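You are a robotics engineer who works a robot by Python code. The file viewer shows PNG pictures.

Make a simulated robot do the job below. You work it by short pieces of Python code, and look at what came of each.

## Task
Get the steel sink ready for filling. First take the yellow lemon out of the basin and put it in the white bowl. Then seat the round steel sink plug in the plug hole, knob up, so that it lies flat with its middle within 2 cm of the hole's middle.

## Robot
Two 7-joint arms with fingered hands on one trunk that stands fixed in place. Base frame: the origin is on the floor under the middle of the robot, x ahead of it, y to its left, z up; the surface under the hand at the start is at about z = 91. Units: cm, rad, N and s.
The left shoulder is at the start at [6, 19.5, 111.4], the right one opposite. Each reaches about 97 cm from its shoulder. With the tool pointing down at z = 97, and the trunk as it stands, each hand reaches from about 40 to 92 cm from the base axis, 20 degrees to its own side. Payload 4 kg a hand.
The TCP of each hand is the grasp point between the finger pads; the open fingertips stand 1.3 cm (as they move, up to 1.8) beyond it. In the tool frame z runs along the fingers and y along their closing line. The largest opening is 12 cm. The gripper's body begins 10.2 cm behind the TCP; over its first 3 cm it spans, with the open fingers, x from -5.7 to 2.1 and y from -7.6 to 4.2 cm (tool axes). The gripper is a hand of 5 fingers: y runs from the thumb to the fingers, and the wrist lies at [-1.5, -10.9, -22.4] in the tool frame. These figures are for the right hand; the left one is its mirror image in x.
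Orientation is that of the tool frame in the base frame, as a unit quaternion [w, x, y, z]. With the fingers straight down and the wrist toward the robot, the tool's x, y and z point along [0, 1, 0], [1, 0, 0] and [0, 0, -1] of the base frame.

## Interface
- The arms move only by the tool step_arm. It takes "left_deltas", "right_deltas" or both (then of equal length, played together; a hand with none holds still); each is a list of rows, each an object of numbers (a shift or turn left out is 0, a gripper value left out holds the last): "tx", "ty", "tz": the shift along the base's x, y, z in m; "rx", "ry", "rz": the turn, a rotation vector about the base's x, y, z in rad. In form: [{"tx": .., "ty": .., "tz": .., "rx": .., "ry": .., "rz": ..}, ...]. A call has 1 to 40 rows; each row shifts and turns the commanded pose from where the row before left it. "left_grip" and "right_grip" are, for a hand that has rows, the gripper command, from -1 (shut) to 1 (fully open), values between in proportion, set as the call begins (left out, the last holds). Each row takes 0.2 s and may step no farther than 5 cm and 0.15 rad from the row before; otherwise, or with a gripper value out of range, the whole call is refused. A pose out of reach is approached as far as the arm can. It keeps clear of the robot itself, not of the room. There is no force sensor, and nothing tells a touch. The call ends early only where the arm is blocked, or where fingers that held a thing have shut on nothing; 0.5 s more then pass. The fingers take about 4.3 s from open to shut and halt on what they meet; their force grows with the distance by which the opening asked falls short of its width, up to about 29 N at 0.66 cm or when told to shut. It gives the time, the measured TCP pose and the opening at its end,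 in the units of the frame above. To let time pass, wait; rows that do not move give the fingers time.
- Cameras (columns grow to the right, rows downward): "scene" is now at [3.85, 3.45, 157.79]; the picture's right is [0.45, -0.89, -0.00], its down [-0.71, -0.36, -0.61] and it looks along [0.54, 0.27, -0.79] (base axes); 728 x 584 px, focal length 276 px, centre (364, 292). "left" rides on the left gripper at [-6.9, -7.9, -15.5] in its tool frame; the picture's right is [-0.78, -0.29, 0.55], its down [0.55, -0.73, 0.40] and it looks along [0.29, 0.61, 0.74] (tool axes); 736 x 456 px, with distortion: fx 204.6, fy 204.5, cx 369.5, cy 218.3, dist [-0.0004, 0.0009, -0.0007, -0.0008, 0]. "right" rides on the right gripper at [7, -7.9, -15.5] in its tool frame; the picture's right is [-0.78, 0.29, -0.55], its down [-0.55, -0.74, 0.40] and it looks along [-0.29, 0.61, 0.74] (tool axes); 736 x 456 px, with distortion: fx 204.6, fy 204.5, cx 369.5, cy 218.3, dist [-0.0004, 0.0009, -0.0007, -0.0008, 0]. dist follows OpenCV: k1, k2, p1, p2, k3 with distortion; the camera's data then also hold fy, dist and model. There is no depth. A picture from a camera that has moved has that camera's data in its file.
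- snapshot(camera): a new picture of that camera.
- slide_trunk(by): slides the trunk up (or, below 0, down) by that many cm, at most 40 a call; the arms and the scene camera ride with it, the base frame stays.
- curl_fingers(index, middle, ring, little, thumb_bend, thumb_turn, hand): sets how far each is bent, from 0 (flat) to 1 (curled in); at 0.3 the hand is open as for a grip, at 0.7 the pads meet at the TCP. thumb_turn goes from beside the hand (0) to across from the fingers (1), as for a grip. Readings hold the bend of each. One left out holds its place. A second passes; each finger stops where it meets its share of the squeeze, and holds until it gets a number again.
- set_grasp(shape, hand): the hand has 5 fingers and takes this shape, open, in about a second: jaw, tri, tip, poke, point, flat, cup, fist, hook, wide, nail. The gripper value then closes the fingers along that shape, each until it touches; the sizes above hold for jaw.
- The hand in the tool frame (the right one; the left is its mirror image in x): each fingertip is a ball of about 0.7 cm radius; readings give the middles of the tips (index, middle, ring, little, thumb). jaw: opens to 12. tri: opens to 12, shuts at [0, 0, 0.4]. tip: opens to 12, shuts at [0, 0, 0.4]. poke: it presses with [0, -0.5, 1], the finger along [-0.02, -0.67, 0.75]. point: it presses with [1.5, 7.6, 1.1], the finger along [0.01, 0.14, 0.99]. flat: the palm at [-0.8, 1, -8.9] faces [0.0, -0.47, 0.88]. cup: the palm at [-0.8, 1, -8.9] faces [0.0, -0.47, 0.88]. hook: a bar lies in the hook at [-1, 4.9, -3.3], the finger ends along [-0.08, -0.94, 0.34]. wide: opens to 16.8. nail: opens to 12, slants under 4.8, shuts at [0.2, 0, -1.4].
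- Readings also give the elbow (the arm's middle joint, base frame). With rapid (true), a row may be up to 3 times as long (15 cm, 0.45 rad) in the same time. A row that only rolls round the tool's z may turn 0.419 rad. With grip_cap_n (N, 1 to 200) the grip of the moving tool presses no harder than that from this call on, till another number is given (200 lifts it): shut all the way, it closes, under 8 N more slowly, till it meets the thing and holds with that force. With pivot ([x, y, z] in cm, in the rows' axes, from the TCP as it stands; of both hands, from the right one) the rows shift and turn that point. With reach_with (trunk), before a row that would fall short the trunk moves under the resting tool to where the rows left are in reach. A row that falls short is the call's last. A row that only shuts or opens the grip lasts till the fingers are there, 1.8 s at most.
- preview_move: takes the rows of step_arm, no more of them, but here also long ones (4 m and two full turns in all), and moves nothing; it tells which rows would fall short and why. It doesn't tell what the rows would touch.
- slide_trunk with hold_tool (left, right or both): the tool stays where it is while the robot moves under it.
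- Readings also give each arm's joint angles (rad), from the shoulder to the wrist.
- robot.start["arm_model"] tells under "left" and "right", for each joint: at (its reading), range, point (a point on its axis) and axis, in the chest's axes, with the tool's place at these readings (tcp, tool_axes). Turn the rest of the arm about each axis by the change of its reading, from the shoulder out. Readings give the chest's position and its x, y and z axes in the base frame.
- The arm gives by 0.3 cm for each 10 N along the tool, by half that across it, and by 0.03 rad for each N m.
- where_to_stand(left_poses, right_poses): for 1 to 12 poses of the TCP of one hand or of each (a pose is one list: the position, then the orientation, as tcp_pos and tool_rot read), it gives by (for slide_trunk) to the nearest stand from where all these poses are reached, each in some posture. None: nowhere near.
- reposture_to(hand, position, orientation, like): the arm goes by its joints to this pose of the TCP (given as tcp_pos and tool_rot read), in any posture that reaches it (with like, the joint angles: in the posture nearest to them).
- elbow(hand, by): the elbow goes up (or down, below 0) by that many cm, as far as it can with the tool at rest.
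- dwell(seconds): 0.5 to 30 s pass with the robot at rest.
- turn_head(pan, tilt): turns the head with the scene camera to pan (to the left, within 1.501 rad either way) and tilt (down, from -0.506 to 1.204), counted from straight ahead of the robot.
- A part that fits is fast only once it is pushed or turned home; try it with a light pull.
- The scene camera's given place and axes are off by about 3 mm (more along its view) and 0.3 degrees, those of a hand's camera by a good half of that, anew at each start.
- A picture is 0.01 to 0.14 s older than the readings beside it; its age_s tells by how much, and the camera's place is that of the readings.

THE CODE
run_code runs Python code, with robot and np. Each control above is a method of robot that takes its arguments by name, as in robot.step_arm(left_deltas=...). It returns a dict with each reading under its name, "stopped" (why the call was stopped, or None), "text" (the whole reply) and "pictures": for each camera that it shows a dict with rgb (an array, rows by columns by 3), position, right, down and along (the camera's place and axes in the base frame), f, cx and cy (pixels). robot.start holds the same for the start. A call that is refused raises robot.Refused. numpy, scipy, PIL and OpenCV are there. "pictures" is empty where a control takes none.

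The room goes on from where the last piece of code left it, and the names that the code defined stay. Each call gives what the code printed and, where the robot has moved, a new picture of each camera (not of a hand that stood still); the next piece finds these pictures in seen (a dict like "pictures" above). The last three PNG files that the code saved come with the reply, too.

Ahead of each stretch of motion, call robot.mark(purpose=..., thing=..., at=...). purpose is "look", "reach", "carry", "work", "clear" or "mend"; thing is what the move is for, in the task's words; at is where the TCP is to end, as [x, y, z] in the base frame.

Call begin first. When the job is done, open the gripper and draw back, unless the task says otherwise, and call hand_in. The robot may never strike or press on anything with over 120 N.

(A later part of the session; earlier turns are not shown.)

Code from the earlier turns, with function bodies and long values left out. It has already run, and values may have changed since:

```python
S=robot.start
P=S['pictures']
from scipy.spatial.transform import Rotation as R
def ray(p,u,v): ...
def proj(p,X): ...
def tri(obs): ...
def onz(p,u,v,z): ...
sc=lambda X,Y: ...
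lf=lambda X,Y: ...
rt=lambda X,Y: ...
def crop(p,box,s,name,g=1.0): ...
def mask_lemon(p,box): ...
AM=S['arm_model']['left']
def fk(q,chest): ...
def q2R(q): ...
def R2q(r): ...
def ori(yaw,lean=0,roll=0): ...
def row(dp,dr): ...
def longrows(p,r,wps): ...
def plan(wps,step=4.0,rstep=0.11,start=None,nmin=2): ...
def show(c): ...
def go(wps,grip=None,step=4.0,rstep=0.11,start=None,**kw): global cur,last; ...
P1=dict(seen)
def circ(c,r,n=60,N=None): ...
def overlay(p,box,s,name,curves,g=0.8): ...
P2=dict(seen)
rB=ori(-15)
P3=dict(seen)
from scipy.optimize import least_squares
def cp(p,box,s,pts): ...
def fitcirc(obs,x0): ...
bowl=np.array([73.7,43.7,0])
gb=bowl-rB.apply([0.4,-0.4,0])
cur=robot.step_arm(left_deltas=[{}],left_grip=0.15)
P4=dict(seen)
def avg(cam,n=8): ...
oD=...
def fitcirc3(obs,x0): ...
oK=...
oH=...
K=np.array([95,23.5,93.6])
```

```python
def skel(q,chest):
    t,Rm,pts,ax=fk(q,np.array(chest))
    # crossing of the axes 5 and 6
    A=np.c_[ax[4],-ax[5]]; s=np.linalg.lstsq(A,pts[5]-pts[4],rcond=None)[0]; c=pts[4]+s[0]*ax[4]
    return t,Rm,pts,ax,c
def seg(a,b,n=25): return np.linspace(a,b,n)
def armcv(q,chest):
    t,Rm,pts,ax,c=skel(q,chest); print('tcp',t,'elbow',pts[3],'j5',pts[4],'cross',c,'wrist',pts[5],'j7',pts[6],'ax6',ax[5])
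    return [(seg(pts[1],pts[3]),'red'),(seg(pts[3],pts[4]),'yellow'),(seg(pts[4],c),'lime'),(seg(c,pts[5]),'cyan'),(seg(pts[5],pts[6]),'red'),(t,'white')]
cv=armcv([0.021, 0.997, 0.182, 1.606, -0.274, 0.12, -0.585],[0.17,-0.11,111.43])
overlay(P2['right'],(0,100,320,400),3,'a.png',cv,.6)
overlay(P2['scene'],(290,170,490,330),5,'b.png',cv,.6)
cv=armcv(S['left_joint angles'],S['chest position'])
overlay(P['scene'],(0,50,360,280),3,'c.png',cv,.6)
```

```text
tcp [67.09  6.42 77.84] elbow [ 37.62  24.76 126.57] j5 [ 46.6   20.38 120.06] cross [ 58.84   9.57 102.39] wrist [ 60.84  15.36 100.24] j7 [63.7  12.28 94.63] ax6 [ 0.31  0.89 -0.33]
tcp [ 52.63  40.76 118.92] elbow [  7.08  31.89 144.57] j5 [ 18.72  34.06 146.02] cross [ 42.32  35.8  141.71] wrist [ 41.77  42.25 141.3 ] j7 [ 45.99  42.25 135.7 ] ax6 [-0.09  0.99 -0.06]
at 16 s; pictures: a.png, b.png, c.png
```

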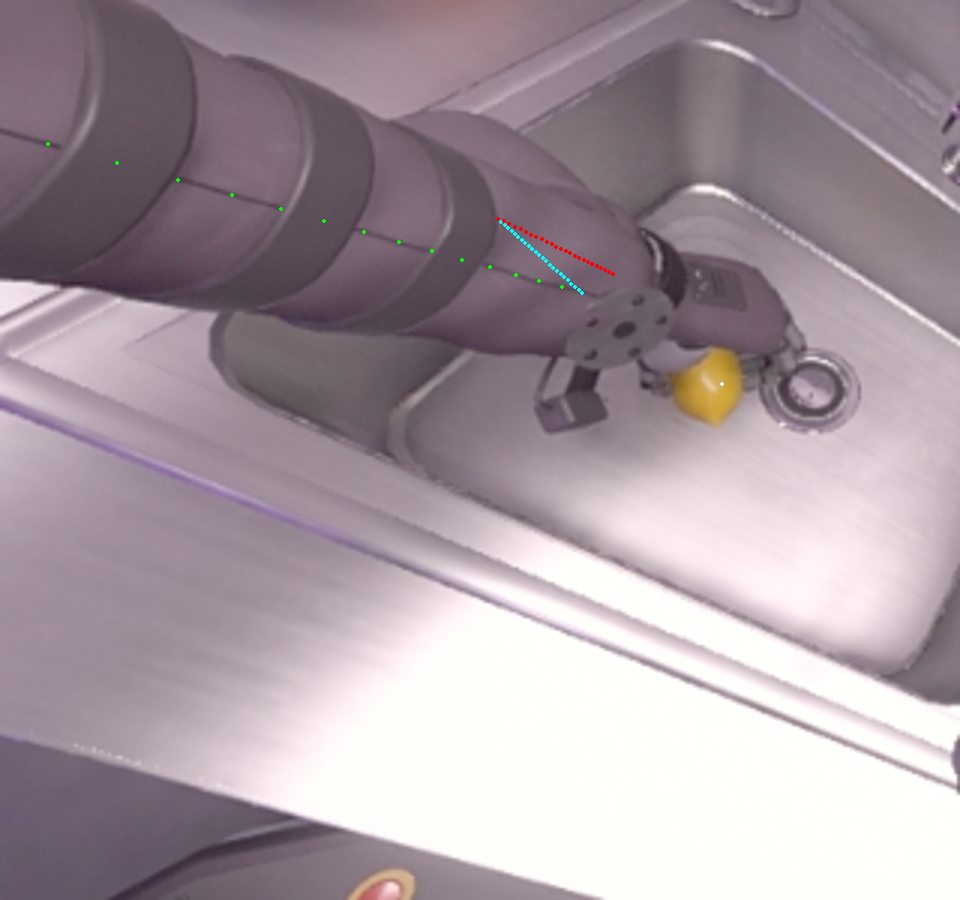

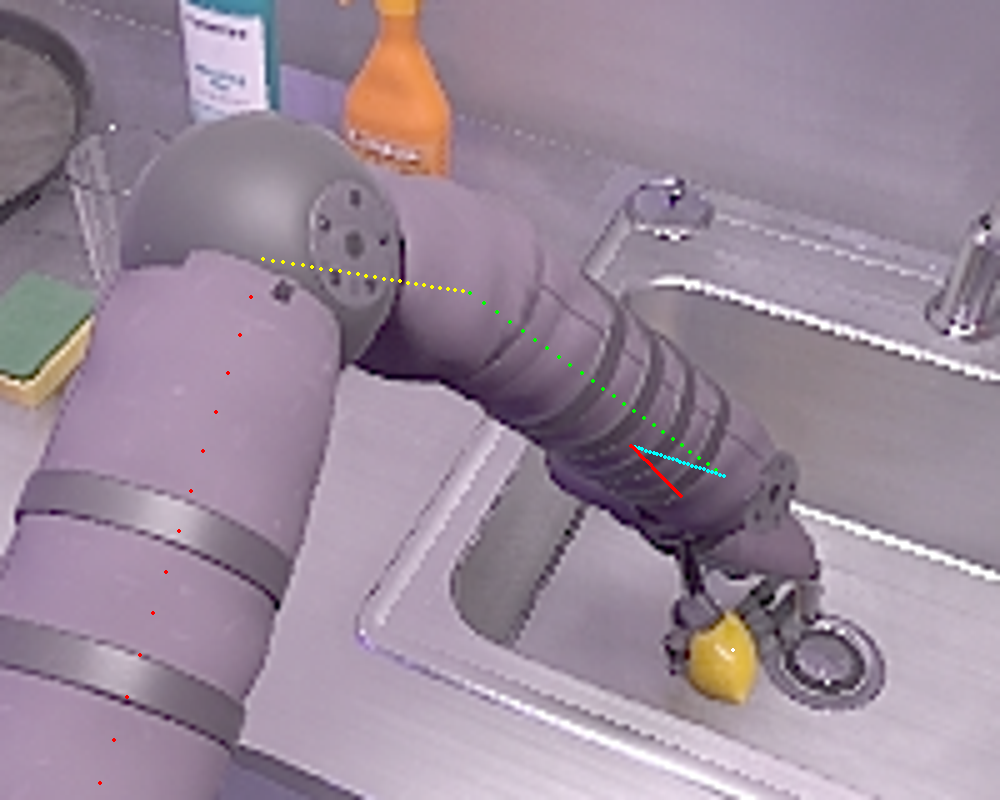

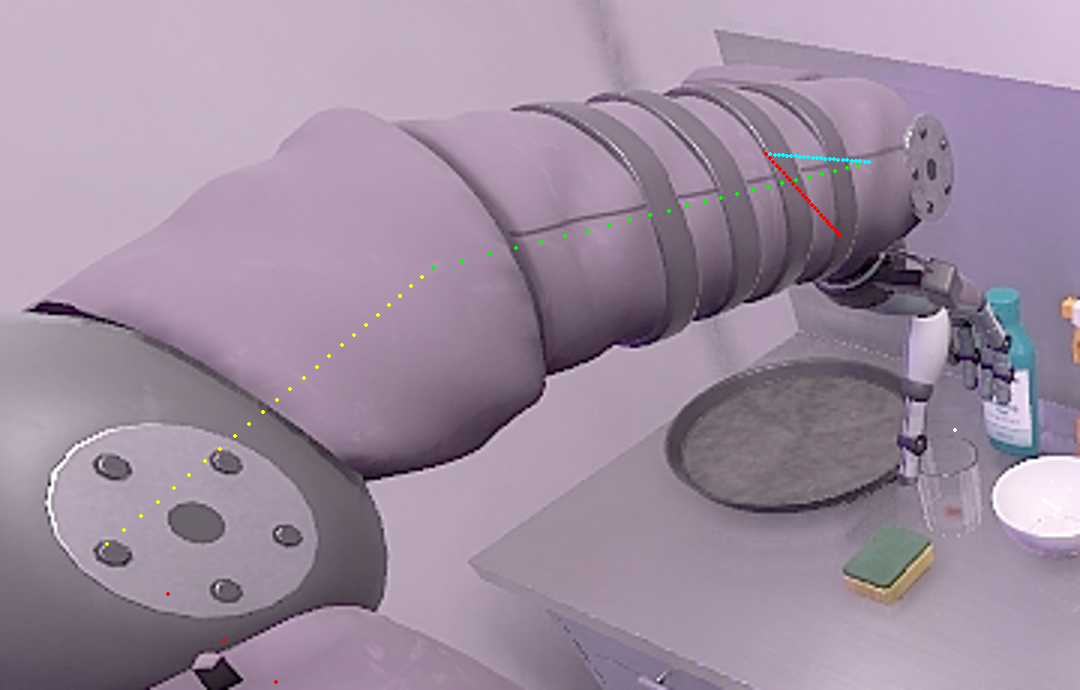

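```python
lo,hi=np.array(AM['range']).T
chest=np.array([0.2,0,111.4])
def ik(p,r,q0,it=200):
    q=np.array(q0,float)
    for _ in range(it):
        t,Rm,pts,ax=fk(q,chest)
        e=np.r_[(np.array(p)-t)/30,(r*R.from_matrix(Rm).inv()).as_rotvec()]
        if np.linalg.norm(e)<1e-4: break
        J=np.r_[np.cross(ax,t-pts).T/30,ax.T]
        dq=J.T@np.linalg.solve(J@J.T+1e-3*np.eye(6),e); dq*=min(1,0.05/np.abs(dq).max())
        q=np.clip(q+dq,lo,hi)
    return q,np.linalg.norm(e)
def sdf(X):
    # distance to the worktop with its basin, and to the wall
    X=np.atleast_2d(X); rc=4.5
    d=np.abs(X[:,:2]-[69,0.3])-(np.array([18,23])-rc)
    inside=-(np.linalg.norm(np.maximum(d,0),axis=1)+np.minimum(d.max(1),0)-rc)
    h=X[:,2]-91.4
    o=np.where(inside>0,np.where(h>0,np.hypot(inside,h),inside),h)
    return np.minimum(o,100.2-X[:,0])
def clear(q):
    t,Rm,pts,ax,c=skel(q,chest)
    return dict(fore=round((sdf(seg(pts[4],c))-np.linspace(6,4.3,25)).min(),1),cap=round((sdf(c-ax[5]*1)-4.3).min(),1),
      wrist=round((sdf(seg(pts[5]+ax[6]*3.5,pts[6]))-4.8).min(),1),cam=round((sdf(t+Rm@[-6.9,-7.9,-15.5])-3).min(),1)),pts[3].round(0),pts[5].round(1)
qL=[0.021, 0.997, 0.182, 1.606, -0.274, 0.12, -0.585]; qB=cur['left_joint angles']
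pc=np.array(cur['left_tcp_pos']); rc_=q2R(cur['left_tool_rot'])
for lean,roll in [(20,0),(15,-15),(10,-25),(5,-32),(0,-38),(10,32),(0,46)]:
    w=ori(0,lean,roll).apply([1.5,-10.9,-22.4]); head=np.degrees(np.arctan2(-w[1],-w[0]))
    yaw=3-head
    r=ori(yaw,lean,roll); q,e=ik([95,23.6,93.6],r,qB)
    print('\n',lean,roll,'yaw',round(yaw),'h',np.hypot(*w[:2]).round(1),w[2].round(1),q,round(e,3),clear(q))
    print(robot.preview_move(left_deltas=longrows(pc,rc_,[([74,43,105],rB),([85,25,102],r),([95,23.6,93.6],r)]))['text'].split('\n')[0])
    for hd in (-30,-45,-55,-65):
        r=ori(hd-head,lean,roll); q,e=ik([72.3,.3,76.7],r,qL); print('   ',hd,round(hd-head),q,round(e,3),clear(q))
```

```text
20 0 yaw 8 h 18.0 17.3 [-0.13  1.43 -0.51  0.44 -0.19  0.35  0.41] 0.0 ({'fore': np.float64(14.3), 'cap': np.float64(14.3), 'wrist': np.float64(10.9), 'cam': np.float64(11.5)}, array([ 41.,  17., 114.]), array([ 77.1,  22.7, 110.9]))
every row is in reach
    -30 -25 [-0.15  1.13  0.05  1.61  0.04 -0.48 -0.5 ] 0.0 ({'fore': np.float64(2.8), 'cap': np.float64(3.0), 'wrist': np.float64(0.7), 'cam': np.float64(3.8)}, array([ 39.,  18., 124.]), array([56.8,  9.3, 94. ]))
    -45 -40 [ 0.15  1.14  0.36  1.58 -0.3  -0.27 -0.63] 0.0 ({'fore': np.float64(4.7), 'cap': np.float64(4.8), 'wrist': np.float64(3.0), 'cam': np.float64(4.1)}, array([ 39.,  27., 121.]), array([59.6, 13. , 94. ]))
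    -55 -50 [ 0.34  1.22  0.6   1.51 -0.46 -0.04 -0.78] 0.0 ({'fore': np.float64(6.6), 'cap': np.float64(7.0), 'wrist': np.float64(2.8), 'cam': np.float64(4.9)}, array([ 39.,  31., 117.]), array([62., 15., 94.]))
    -65 -60 [ 0.46  1.32  0.8   1.4  -0.52  0.24 -0.98] 0.0 ({'fore': np.float64(7.1), 'cap': np.float64(9.8), 'wrist': np.float64(1.4), 'cam': np.float64(6.0)}, array([ 38.,  34., 113.]), array([64.7, 16.5, 94. ]))

 15 -15 yaw 27 h 17.6 17.7 [-0.08  1.5  -0.48  0.26 -0.26  0.51  0.81] 0.0 ({'fore': np.float64(14.3), 'cap': np.float64(14.3), 'wrist': np.float64(11.0), 'cam': np.float64(11.6)}, array([ 41.,  18., 111.]), array([ 77.5,  22.7, 111.3]))
every row is in reach
    -30 -6 [-0.17  1.13  0.04  1.56  0.24 -0.42 -0.3 ] 0.0 ({'fore': np.float64(4.4), 'cap': np.float64(4.8), 'wrist': np.float64(1.3), 'cam': np.float64(6.1)}, array([ 39.,  18., 124.]), array([57.1,  9.1, 94.4]))
    -45 -21 [ 0.09  1.14  0.29  1.53 -0.07 -0.24 -0.43] 0.0 ({'fore': np.float64(6.2), 'cap': np.float64(6.5), 'wrist': np.float64(3.5), 'cam': np.float64(6.2)}, array([ 40.,  25., 122.]), array([59.9, 12.7, 94.4]))
    -55 -31 [ 0.24  1.19  0.48  1.46 -0.22 -0.05 -0.56] 0.0 ({'fore': np.float64(7.9), 'cap': np.float64(8.4), 'wrist': np.float64(3.5), 'cam': np.float64(6.7)}, array([ 39.,  29., 119.]), array([62.2, 14.7, 94.4]))
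    -65 -41 [ 0.35  1.27  0.65  1.35 -0.31  0.19 -0.71] 0.0 ({'fore': np.float64(8.4), 'cap': np.float64(10.6), 'wrist': np.float64(2.1), 'cam': np.float64(7.5)}, array([ 39.,  31., 115.]), array([64.9, 16.2, 94.4]))

 10 -25 yaw 40 h 17.8 17.5 [-0.12  1.5  -0.68  0.32 -0.07  0.51  1.07] 0.0 ({'fore': np.float64(14.0), 'cap': np.float64(14.0), 'wrist': np.float64(10.6), 'cam': np.float64(10.6)}, array([ 41.,  17., 112.]), array([ 77.3,  22.7, 111.1]))
every row is in reach
    -30 7 [-0.14  1.14  0.06  1.54  0.37 -0.41 -0.18] 0.0 ({'fore': np.float64(5.0), 'cap': np.float64(5.5), 'wrist': np.float64(1.1), 'cam': np.float64(7.6)}, array([ 39.,  19., 124.]), array([56.9,  9.2, 94.2]))
    -45 -8 [ 0.08  1.14  0.28  1.5   0.07 -0.23 -0.29] 0.0 ({'fore': np.float64(6.8), 'cap': np.float64(7.1), 'wrist': np.float64(3.3), 'cam': np.float64(7.7)}, array([ 40.,  25., 122.]), array([59.7, 12.9, 94.2]))
    -55 -18 [ 0.21  1.18  0.43  1.43 -0.08 -0.05 -0.4 ] 0.0 ({'fore': np.float64(8.3), 'cap': np.float64(9.0), 'wrist': np.float64(3.4), 'cam': np.float64(8.2)}, array([ 40.,  28., 119.]), array([62.1, 14.9, 94.2]))
    -65 -28 [ 0.3   1.25  0.57  1.33 -0.18  0.17 -0.53] 0.0 ({'fore': np.float64(8.5), 'cap': np.float64(10.3), 'wrist': np.float64(2.0), 'cam': np.float64(8.9)}, array([ 40.,  30., 116.]), array([64.8, 16.4, 94.2]))

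 5 -32 yaw 50 h 18.1 17.2 [-0.16  1.49 -0.78  0.39  0.02  0.5   1.27] 0.0 ({'fore': np.float64(13.8), 'cap': np.float64(13.8), 'wrist': np.float64(10.2), 'cam': np.float64(10.1)}, array([ 41.,  17., 113.]), array([ 77. ,  22.7, 110.8]))
every row is in reach
    -30 17 [-0.11  1.14  0.1   1.53  0.45 -0.42 -0.09] 0.0 ({'fore': np.float64(5.3), 'cap': np.float64(5.9), 'wrist': np.float64(0.7), 'cam': np.float64(8.8)}, array([ 39.,  20., 124.]), array([56.7,  9.3, 93.9]))
    -45 2 [ 0.08  1.14  0.27  1.49  0.17 -0.22 -0.19] 0.0 ({'fore': np.float64(7.0), 'cap': np.float64(7.5), 'wrist': np.float64(2.9), 'cam': np.float64(9.0)}, array([ 40.,  25., 121.]), array([59.6, 13.1, 93.9]))
    -55 -8 [ 0.19  1.18  0.4   1.42  0.03 -0.04 -0.28] 0.0 ({'fore': np.float64(8.5), 'cap': np.float64(9.3), 'wrist': np.float64(3.1), 'cam': np.float64(9.5)}, array([ 40.,  28., 119.]), array([62. , 15.1, 93.9]))
    -65 -18 [ 0.27  1.24  0.51  1.31 -0.07  0.17 -0.39] 0.0 ({'fore': np.float64(8.4), 'cap': np.float64(9.9), 'wrist': np.float64(1.7), 'cam': np.float64(10.3)}, array([ 40.,  29., 117.]), array([64.7, 16.7, 93.9]))

 0 -38 yaw 57 h 18.5 16.7 [-0.19  1.48 -0.86  0.46  0.12  0.48  1.42] 0.0 ({'fore': np.float64(13.4), 'cap': np.float64(13.5), 'wrist': np.float64(9.7), 'cam': np.float64(10.0)}, array([ 41.,  16., 114.]), array([ 76.5,  22.7, 110.3]))
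every row is in reach
    -30 24 [-0.05  1.14  0.16  1.53  0.51 -0.43 -0.02] 0.0 ({'fore': np.float64(5.3), 'cap': np.float64(6.0), 'wrist': np.float64(0.2), 'cam': np.float64(9.5)}, array([ 40.,  21., 123.]), array([56.3,  9.6, 93.4]))
    -45 9 [ 0.11  1.15  0.29  1.48  0.25 -0.22 -0.11] 0.0 ({'fore': np.float64(7.1), 'cap': np.float64(7.7), 'wrist': np.float64(2.5), 'cam': np.float64(10.0)}, array([ 40.,  26., 121.]), array([59.3, 13.4, 93.4]))
    -55 -1 [ 0.2   1.18  0.39  1.4   0.12 -0.04 -0.19] 0.0 ({'fore': np.float64(8.5), 'cap': np.float64(9.5), 'wrist': np.float64(2.6), 'cam': np.float64(10.6)}, array([ 40.,  28., 119.]), array([61.7, 15.5, 93.4]))
    -65 -11 [ 0.26  1.24  0.48  1.29  0.01  0.17 -0.28] 0.0 ({'fore': np.float64(7.9), 'cap': np.float64(9.3), 'wrist': np.float64(1.1), 'cam': np.float64(11.4)}, array([ 40.,  29., 117.]), array([64.5, 17.1, 93.4]))

 10 32 yaw -34 h 17.7 17.6 [-0.04  1.36 -0.02  0.49 -0.51  0.35 -0.48] 0.0 ({'fore': np.float64(15.7), 'cap': np.float64(15.9), 'wrist': np.float64(11.1), 'cam': np.float64(8.9)}, array([ 41.,  19., 115.]), array([ 77.4,  22.7, 111.2]))
every row is in reach
    -30 -67 [-0.23  1.13 -0.04  1.67 -0.32 -0.48 -0.88] 0.0 ({'fore': np.float64(0.6), 'cap': np.float64(0.4), 'wrist': np.float64(1.3), 'cam': np.float64(1.7)}, array([ 39.,  16., 125.]), array([57. ,  9.1, 94.3]))
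    -45 -82 [ 0.17  1.14  0.36  1.66 -0.74 -0.24 -1.02] 0.0 ({'fore': np.float64(2.4), 'cap': np.float64(2.1), 'wrist': np.float64(3.7), 'cam': np.float64(3.0)}, array([ 39.,  27., 121.]), array([59.8, 12.8, 94.3]))
    -55 -92 [ 0.48  1.29  0.76  1.59 -0.93  0.12 -1.25] 0.0 ({'fore': np.float64(4.8), 'cap': np.float64(4.9), 'wrist': np.float64(2.9), 'cam': np.float64(4.5)}, array([ 38.,  35., 114.]), array([62.2, 14.7, 94.3]))
    -65 -102 [ 0.58  1.43  1.    1.45 -0.86  0.45 -1.58] 0.0 ({'fore': np.float64(5.4), 'cap': np.float64(8.7), 'wrist': np.float64(1.7), 'cam': np.float64(6.5)}, array([ 37.,  36., 108.]), array([64.8, 16.3, 94.3]))

 0 46 yaw -51 h 18.6 16.6 [-0.01  1.27  0.05  0.7  -0.61  0.24 -0.83] 0.0 ({'fore': np.float64(14.7), 'cap': np.float64(14.9), 'wrist': np.float64(10.2), 'cam': np.float64(5.8)}, array([ 41.,  21., 118.]), array([ 76.5,  22.6, 110.2]))
every row is in reach
    -30 -84 [-0.26  1.15 -0.11  1.73 -0.47 -0.56 -1.12] 0.0 ({'fore': np.float64(-1.7), 'cap': np.float64(-1.9), 'wrist': np.float64(0.1), 'cam': np.float64(1.6)}, array([ 39.,  15., 125.]), array([56.2,  9.6, 93.3]))
    -45 -99 [ 0.18  1.14  0.31  1.71 -0.99 -0.3  -1.19] 0.0 ({'fore': np.float64(-0.1), 'cap': np.float64(-0.6), 'wrist': np.float64(2.8), 'cam': np.float64(3.8)}, array([ 39.,  28., 121.]), array([59.2, 13.4, 93.3]))
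    -55 -109 [ 0.62  1.41  0.92  1.62 -1.18  0.26 -1.56] 0.0 ({'fore': np.float64(2.7), 'cap': np.float64(3.2), 'wrist': np.float64(1.6), 'cam': np.float64(5.8)}, array([ 36.,  37., 109.]), array([61.6, 15.5, 93.3]))
    -65 -119 [ 0.66  1.53  1.12  1.48 -1.    0.58 -1.95] 0.0 ({'fore': np.float64(3.3), 'cap': np.float64(7.6), 'wrist': np.float64(0.3), 'cam': np.float64(5.3)}, array([ 36.,  37., 105.]), array([64.4, 17.1, 93.3]))
at 16 s; pictures: scene
```

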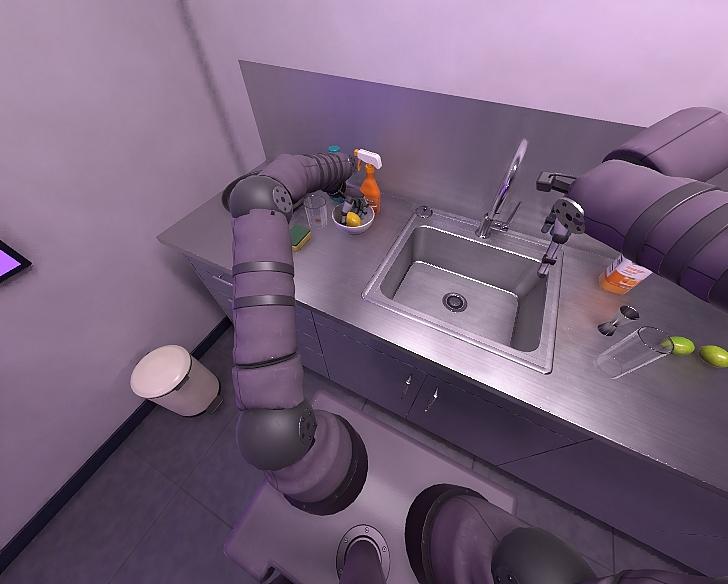

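```python
robot.mark(purpose='clear',thing='yellow lemon',at=[73.5,39,104])
go([([last[0][0],last[0][1],100.5],rB),([73.5,39,104],ori(-10,1,-2))],step=3.5,start=last)
rP=ori(44,8,-27.5)
robot.mark(purpose='reach',thing='round steel sink plug',at=[95,23.6,93.8])
cur=robot.set_grasp(shape='tri',hand='left'); show(cur)
go([([80,28,103],ori(18,5,-15)),([92,23.4,98.5],rP)],grip=-0.25,start=last)
```

```text
6 rows
{'stopped': None, 'time_s': 18.0, 'left_tcp_pos': [73.29, 38.87, 104.12], 'left_tool_rot': [0.018, 0.766, 0.643, -0.006], 'left_finger_gap': 6.92, 'left_bend': [0.47, 0.47, 0.47, 0.47, 0.47, 1.0], 'left_fingertips': [[-0.63, 4.21, 0.47], [1.06, 4.02, 0.46], [2.74, 4.24, -0.07], [4.3, 4.5, -1.48], [-0.04, -4.32, 0.44]], 'left_joint angles': [0.237, 0.599, 0.089, 1.234, -0.14, 0.642, -0.379], 'left_elbow': [28.58, 33.76, 134.92], 'chest position': [0.28, 0.08, 111.37]}
{'stopped': None, 'time_s': 18.9, 'left_tcp_pos': [73.31, 38.82, 104.11], 'left_tool_rot': [0.018, 0.766, 0.643, -0.006], 'left_finger_gap': 11.97, 'left_bend': [0.3, 0.3, 0.94, 0.93, 0.33, 0.97], 'left_fingertips': [[-0.85, 6.64, 0.52], [0.93, 6.74, 0.5], [2.41, -0.9, -6.28], [3.8, -1.28, -6.77], [0.04, -6.74, 0.19]], 'left_joint angles': [0.236, 0.599, 0.089, 1.236, -0.14, 0.642, -0.379], 'left_elbow': [28.24, 33.23, 135.03], 'chest position': [0.29, 0.08, 111.37]}
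12 rows
{'stopped': None, 'time_s': 22.5, 'left_tcp_pos': [91.92, 23.31, 98.71], 'left_tool_rot': [0.243, 0.394, 0.886, -0.03], 'left_finger_gap': 4.5, 'left_bend': [0.55, 0.55, 0.95, 0.96, 0.56, 1.0], 'left_fingertips': [[-0.91, 2.83, 0.54], [0.9, 2.88, 0.51], [2.4, -0.99, -6.61], [3.81, -1.18, -7.3], [0.04, -2.92, 0.42]], 'left_joint angles': [-0.33, 1.241, -0.744, 0.824, -0.063, 0.353, 1.138], 'left_elbow': [39.04, 14.2, 122.48], 'chest position': [0.3, -0.09, 111.43]}
at 23 s; pictures: scene, left
```

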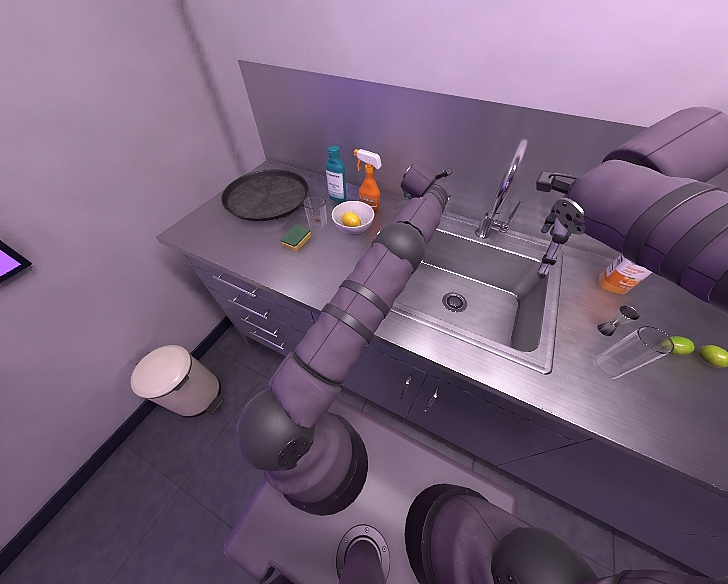

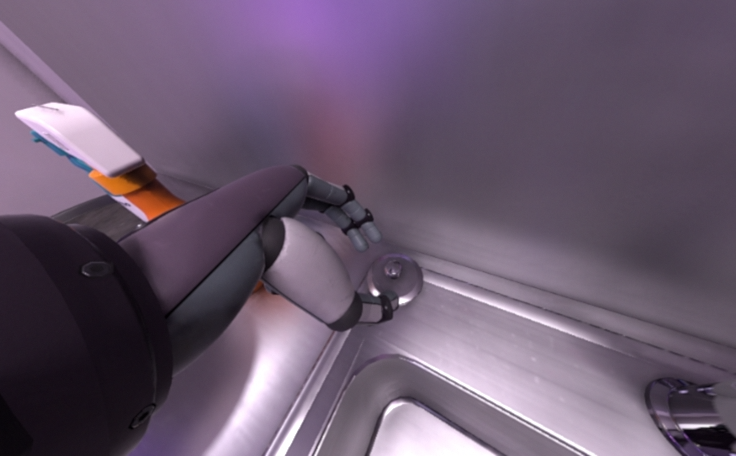

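```python
P5=dict(seen); P5['left']=avg('left',3); P5['right']=avg('right',3); C5=cur
def tips(c): return np.array(c['left_tcp_pos'])+q2R(c['left_tool_rot']).apply(np.array(c['left_fingertips']))
def ball(p,c,r,n=24):
    d=c-p['position']; d/=np.linalg.norm(d); N=R.align_vectors([d],[[0,0,1]])[0]; return circ(c,r,n,N)
K=np.array([94.95,23.62,93.73])
def cvs(p,c): return [(circ(K,1.1,30),'red'),(circ([94.9,23.64,91.87],3.45),'lime')]+[(ball(p,t,.7),'cyan') for t in tips(c)[[0,1,4]]]
overlay(P5['left'],(340,215,440,325),10,'a.png',cvs(P5['left'],cur),.8)
overlay(P5['right'],(215,30,315,120),10,'b.png',cvs(P5['right'],cur),.6)
print(tips(cur),P5['left']['position'],P5['right']['position'])
```

```text
[[ 94.68  24.5   99.04]
 [ 93.67  25.78  98.25]
 [ 87.15  25.89 103.3 ]
 [ 85.93  26.89 103.24]
 [ 89.99  21.23  97.92]] [ 84.08  16.91 114.28] [ 46.09  -3.43 136.48]
at 23 s; pictures: a.png, b.png
```

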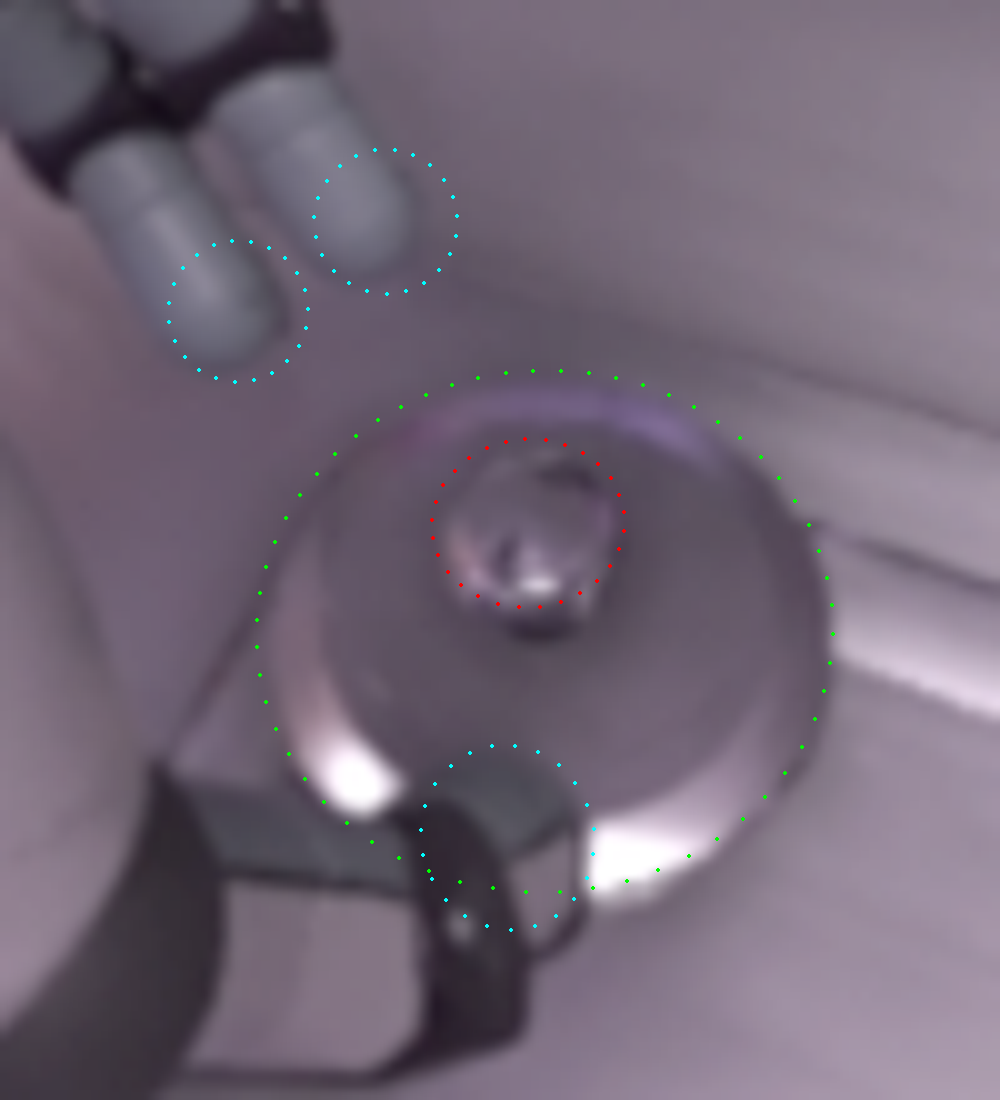

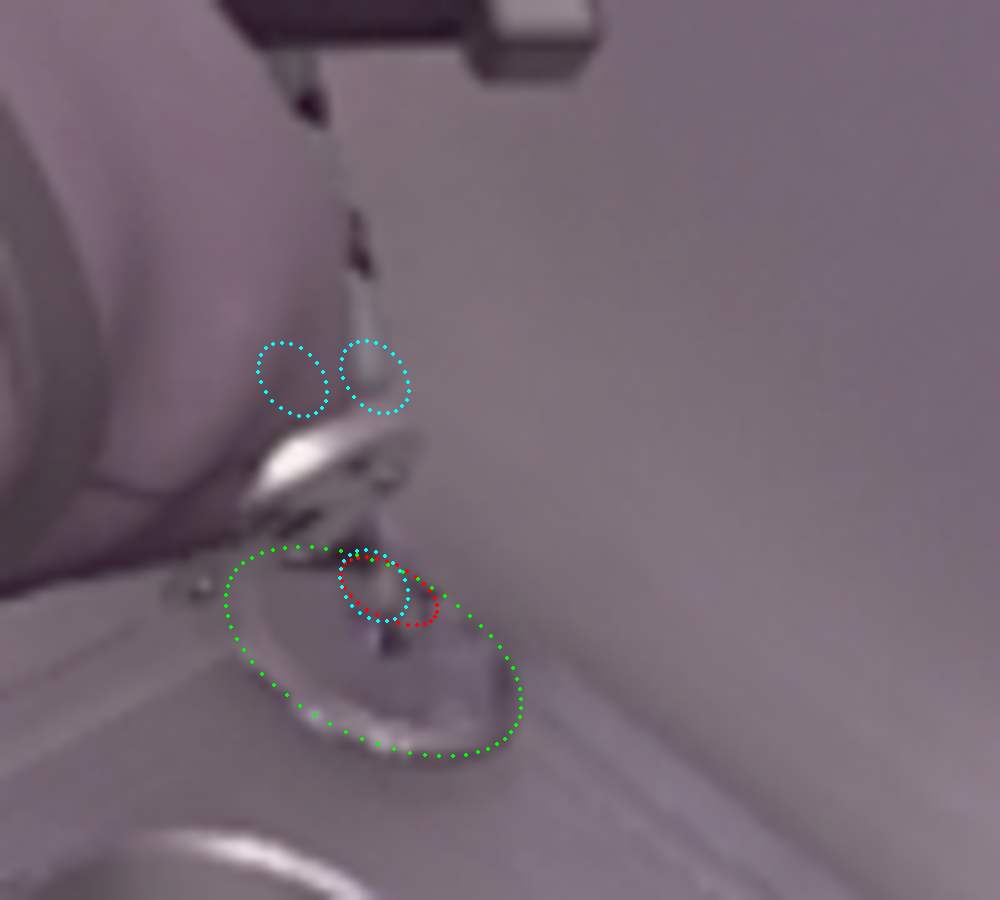

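```python
def corr(p,x):
    B=np.array([p['right'],p['down'],p['along']]).T
    B2=B@R.from_rotvec(x[3:6]).as_matrix(); q=dict(p)
    q['position']=p['position']+B@x[:3]; q['right'],q['down'],q['along']=B2.T; return q
oD5=cp(P5['left'],(340,215),10,[(560,383),(700,420),(790,510),(835,650),(795,785),(700,875),(610,908),(330,805),(275,720),(262,630),(300,510),(400,420)])
oDl=[o for o in oD if o[0] is not P['right']]+oD5
oKl=oK[:2]+cp(P5['left'],(340,215),10,[(528,530)])
oHl=[o for o in oH if o[0] is not P2['right']]+cp(P3['left'],(590,95),8,[(97,350),(180,220),(350,145),(540,128),(740,185),(803,275),(700,410),(500,485),(320,490),(160,440)])+cp(P4['left'],(615,45),8,[(97,390),(200,240),(400,148),(720,88),(800,470),(600,525),(400,545),(200,505)])+[lf(834,570),lf(1036,550),lf(950,499),lf(870,518),lf(1000,603)]
oT=cp(P5['left'],(340,215),10,[(362,212),(222,305),(505,838)]); T5=tips(C5)[[0,1,4]]
def f(x):
    c=x[:6]; D=x[6:10]; Kz=x[10]; Hh=x[11:15]; out=list(c[:3]/0.2)+list(c[3:]/0.003)
    def cres(obs,X):
        for p,u,v in obs:
            q=corr(p,c); Y=onz(q,u,v,X[2]); d=Y[:2]-X[:2]; t=np.arctan2(d[1],d[0])
            a=proj(q,[[X[0]+X[3]*np.cos(t+e),X[1]+X[3]*np.sin(t+e),X[2]] for e in (0,.01)]); tt=a[1]-a[0]; tt/=np.linalg.norm(tt)
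            out.append(((u-a[0,0])*tt[1]-(v-a[0,1])*tt[0])/1.0)
    cres(oDl,D); cres(oHl,Hh)
    for p,u,v in oKl: out+=list((proj(corr(p,c),[D[0],D[1],Kz])[0]-[u,v])/.7)
    for (p,u,v),t in zip(oT,T5): out+=list((proj(corr(p,c),t)[0]-[u,v])/1.0)
    return out
r=least_squares(f,[0]*6+[94.9,23.6,91.9,3.45,93.7,72.3,.3,74.3,4.5]); X=r.x; CL=X[:6]
print(X[:3],np.degrees(X[3:6]),X[6:],np.std(r.fun)); print(np.sqrt(np.diag(np.linalg.inv(r.jac.T@r.jac))))
D=X[6:9]
def pl(D): return [(circ([D[0],D[1],X[10]],1.0,30),'red'),(circ(D,X[9]),'lime'),(circ(D+[0,0,.3],2.8),'yellow'),(seg(D,D+[0,0,3],7),'cyan')]
overlay(corr(P4['left'],CL),(375,58,435,115),17,'a.png',pl(D),.6)
overlay(corr(P5['left'],CL),(355,240,435,320),12,'b.png',pl(D),.8)
```

```text
[0.08 0.01 0.11] [-0.04  0.16  0.01] [94.96 23.49 91.59  3.47 93.54 72.53  0.04 73.78  4.58] 0.7075804980986631
[0.06 0.07 0.16 0.   0.   0.   0.09 0.07 0.16 0.03 0.17 0.14 0.09 0.2  0.03]
at 23 s; pictures: a.png, b.png
```

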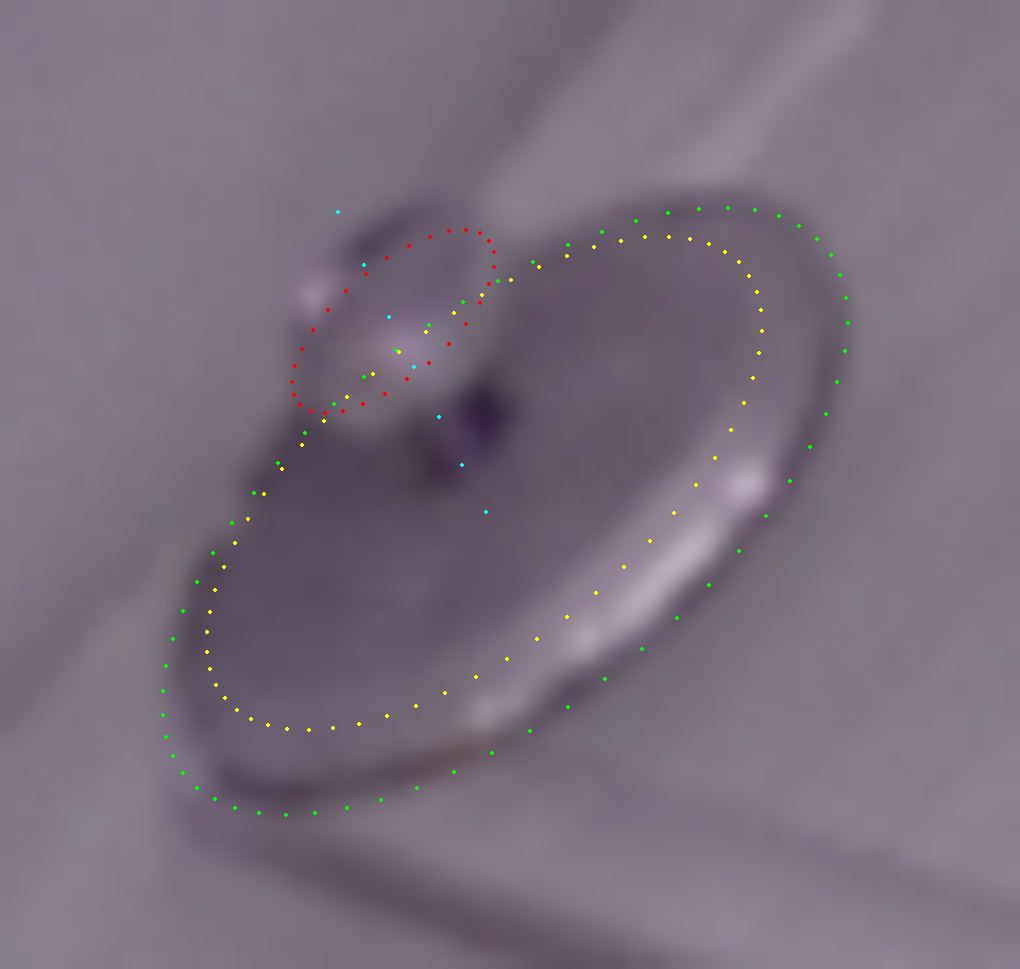

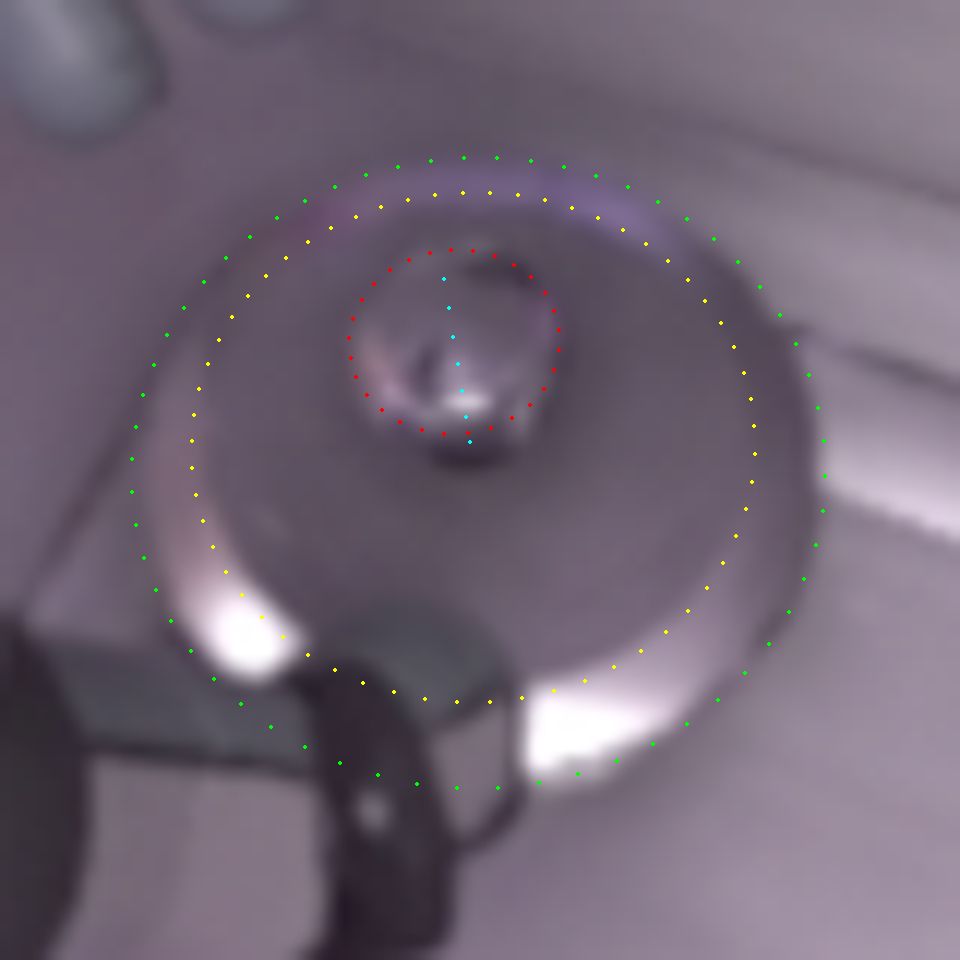

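```python
last=(last[0]+np.array([-0.11,-0.1,0.16]),last[1])
gP=np.array([94.93,23.52,93.25])-rP.apply([0,0,0.47]); print(gP)
rows,_=plan([(gP+[-0.3,0,2.2],rP),(gP,rP)],step=2,start=last)
print(robot.preview_move(left_deltas=rows)['text'])
robot.mark(purpose='reach',thing='round steel sink plug',at=[float(a) for a in gP])
go([(gP+[-0.3,0,2.2],rP),(gP,rP)],step=2,start=last,grip=-0.38)
P6=dict(left=avg('left',3),right=avg('right',3)); C6=cur; print(tips(cur))
K=np.array([94.95,23.5,93.55])
def cvs(p,c): return [(circ(K,1.0,30),'red'),(circ(D,3.47),'lime')]+[(ball(p,t,.7),'cyan') for t in tips(c)[[0,1,4]]]
overlay(corr(P6['left'],CL),(330,215,440,335),9,'a.png',cvs(P6['left'],cur),.8)
```

```text
[94.74 23.64 93.66]
every row is in reach
left fingertips at the last pose, as now bent (base frame): [[97.5, 24.9, 93.9], [96.4, 26.2, 93.1], [89.9, 26.2, 98.1], [88.8, 27.2, 98.1], [92.7, 21.5, 92.8]]
5 rows
{'stopped': None, 'time_s': 23.9, 'left_tcp_pos': [94.75, 23.76, 93.64], 'left_tool_rot': [0.243, 0.394, 0.886, -0.03], 'left_finger_gap': 3.63, 'left_bend': [0.57, 0.58, 0.95, 0.96, 0.58, 1.0], 'left_fingertips': [[-0.87, 2.56, 0.5], [0.97, 2.55, 0.54], [2.4, -0.99, -6.61], [3.81, -1.18, -7.3], [0.0, -2.73, 0.37]], 'left_joint angles': [-0.168, 1.429, -0.66, 0.48, -0.136, 0.454, 1.182], 'left_elbow': [41.22, 16.97, 114.66], 'chest position': [0.29, -0.09, 111.44]}
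[[97.27 24.8  93.95]
 [96.23 26.04 93.08]
 [89.98 26.34 98.23]
 [88.76 27.34 98.17]
 [92.96 21.79 92.94]]
at 24 s; pictures: scene, left, a.png
```

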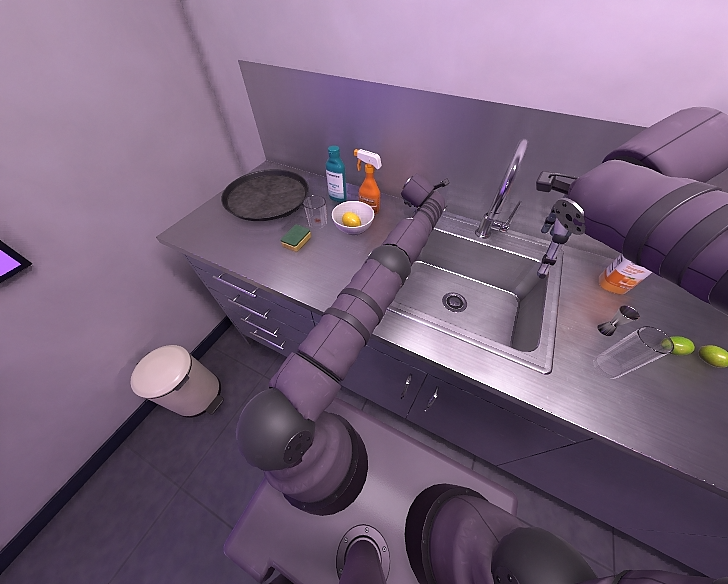

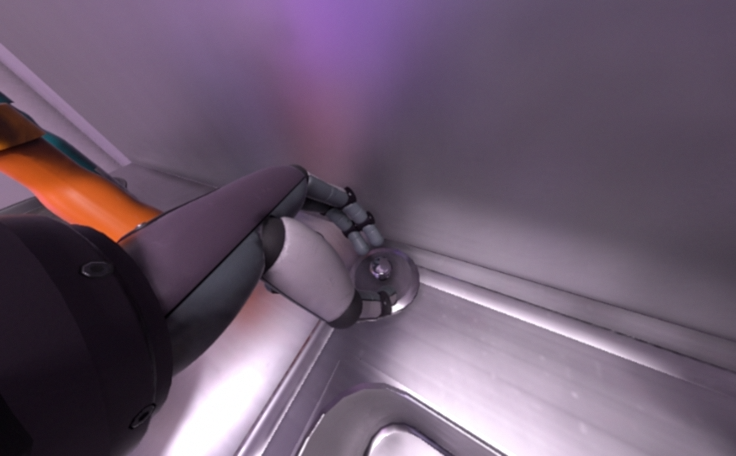

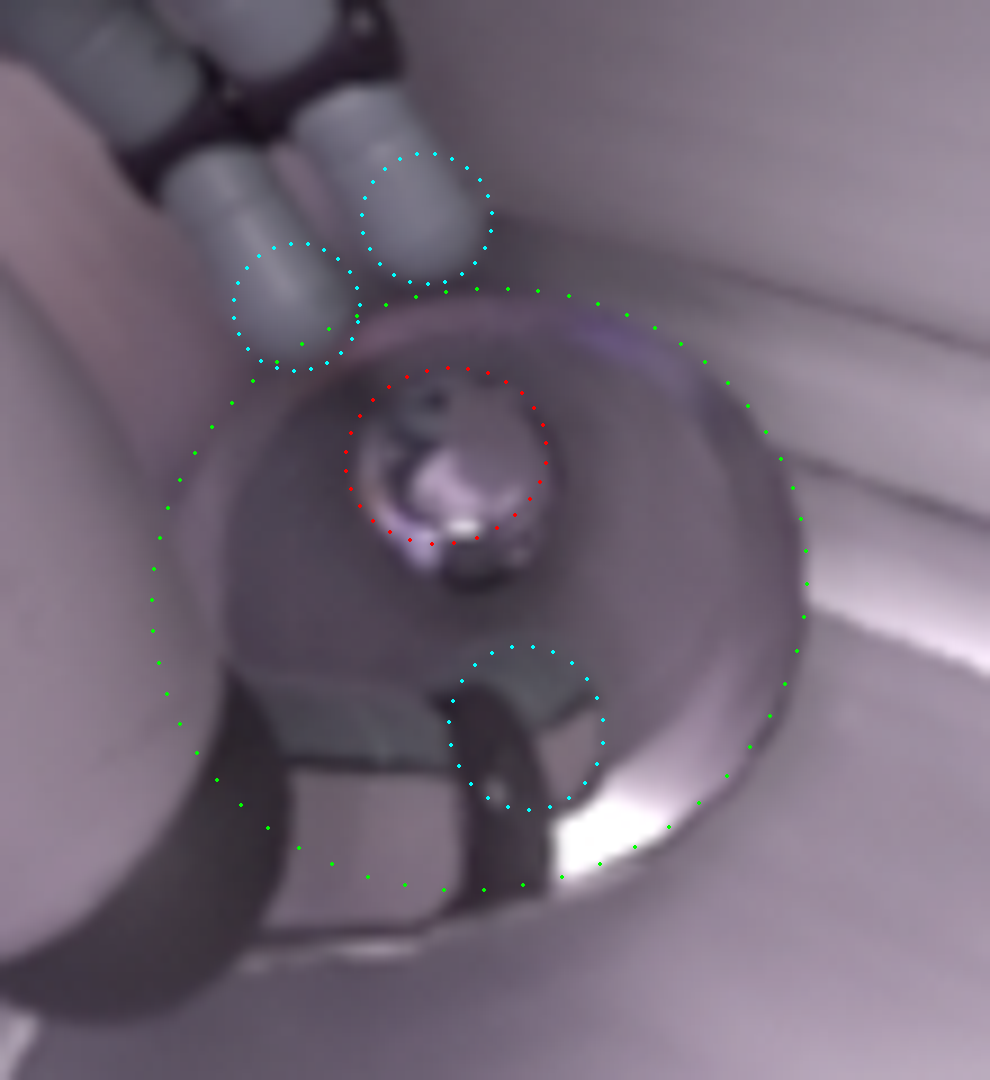

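```python
cur=robot.step_arm(left_deltas=[{}],left_grip=-1,grip_cap_n=8); show(cur)
P7=dict(left=avg('left',3),right=avg('right',3)); C7=cur; print(tips(cur))
overlay(corr(P7['left'],CL),(330,215,440,335),9,'a.png',cvs(P7['left'],cur),.8)
crop(P7['right'],(215,50,305,130),10,'b.png',.6)
```

```text
{'stopped': None, 'time_s': 26.0, 'left_tcp_pos': [94.72, 23.74, 93.55], 'left_tool_rot': [0.243, 0.394, 0.886, -0.031], 'left_finger_gap': 1.01, 'left_bend': [0.66, 0.69, 0.99, 1.0, 0.65, 1.0], 'left_fingertips': [[-0.93, 1.18, 0.45], [0.94, 0.88, 0.36], [2.4, -0.89, -7.35], [3.68, -0.89, -7.95], [-0.1, -1.74, 0.36]], 'left_joint angles': [-0.168, 1.431, -0.66, 0.478, -0.136, 0.454, 1.182], 'left_elbow': [41.19, 16.61, 114.52], 'chest position': [0.29, -0.1, 111.43]}
[[96.28 23.81 93.74]
 [94.96 24.9  92.93]
 [89.73 26.58 98.8 ]
 [88.75 27.6  98.75]
 [93.68 22.39 93.04]]
at 26 s; pictures: scene, left, a.png, b.png
```

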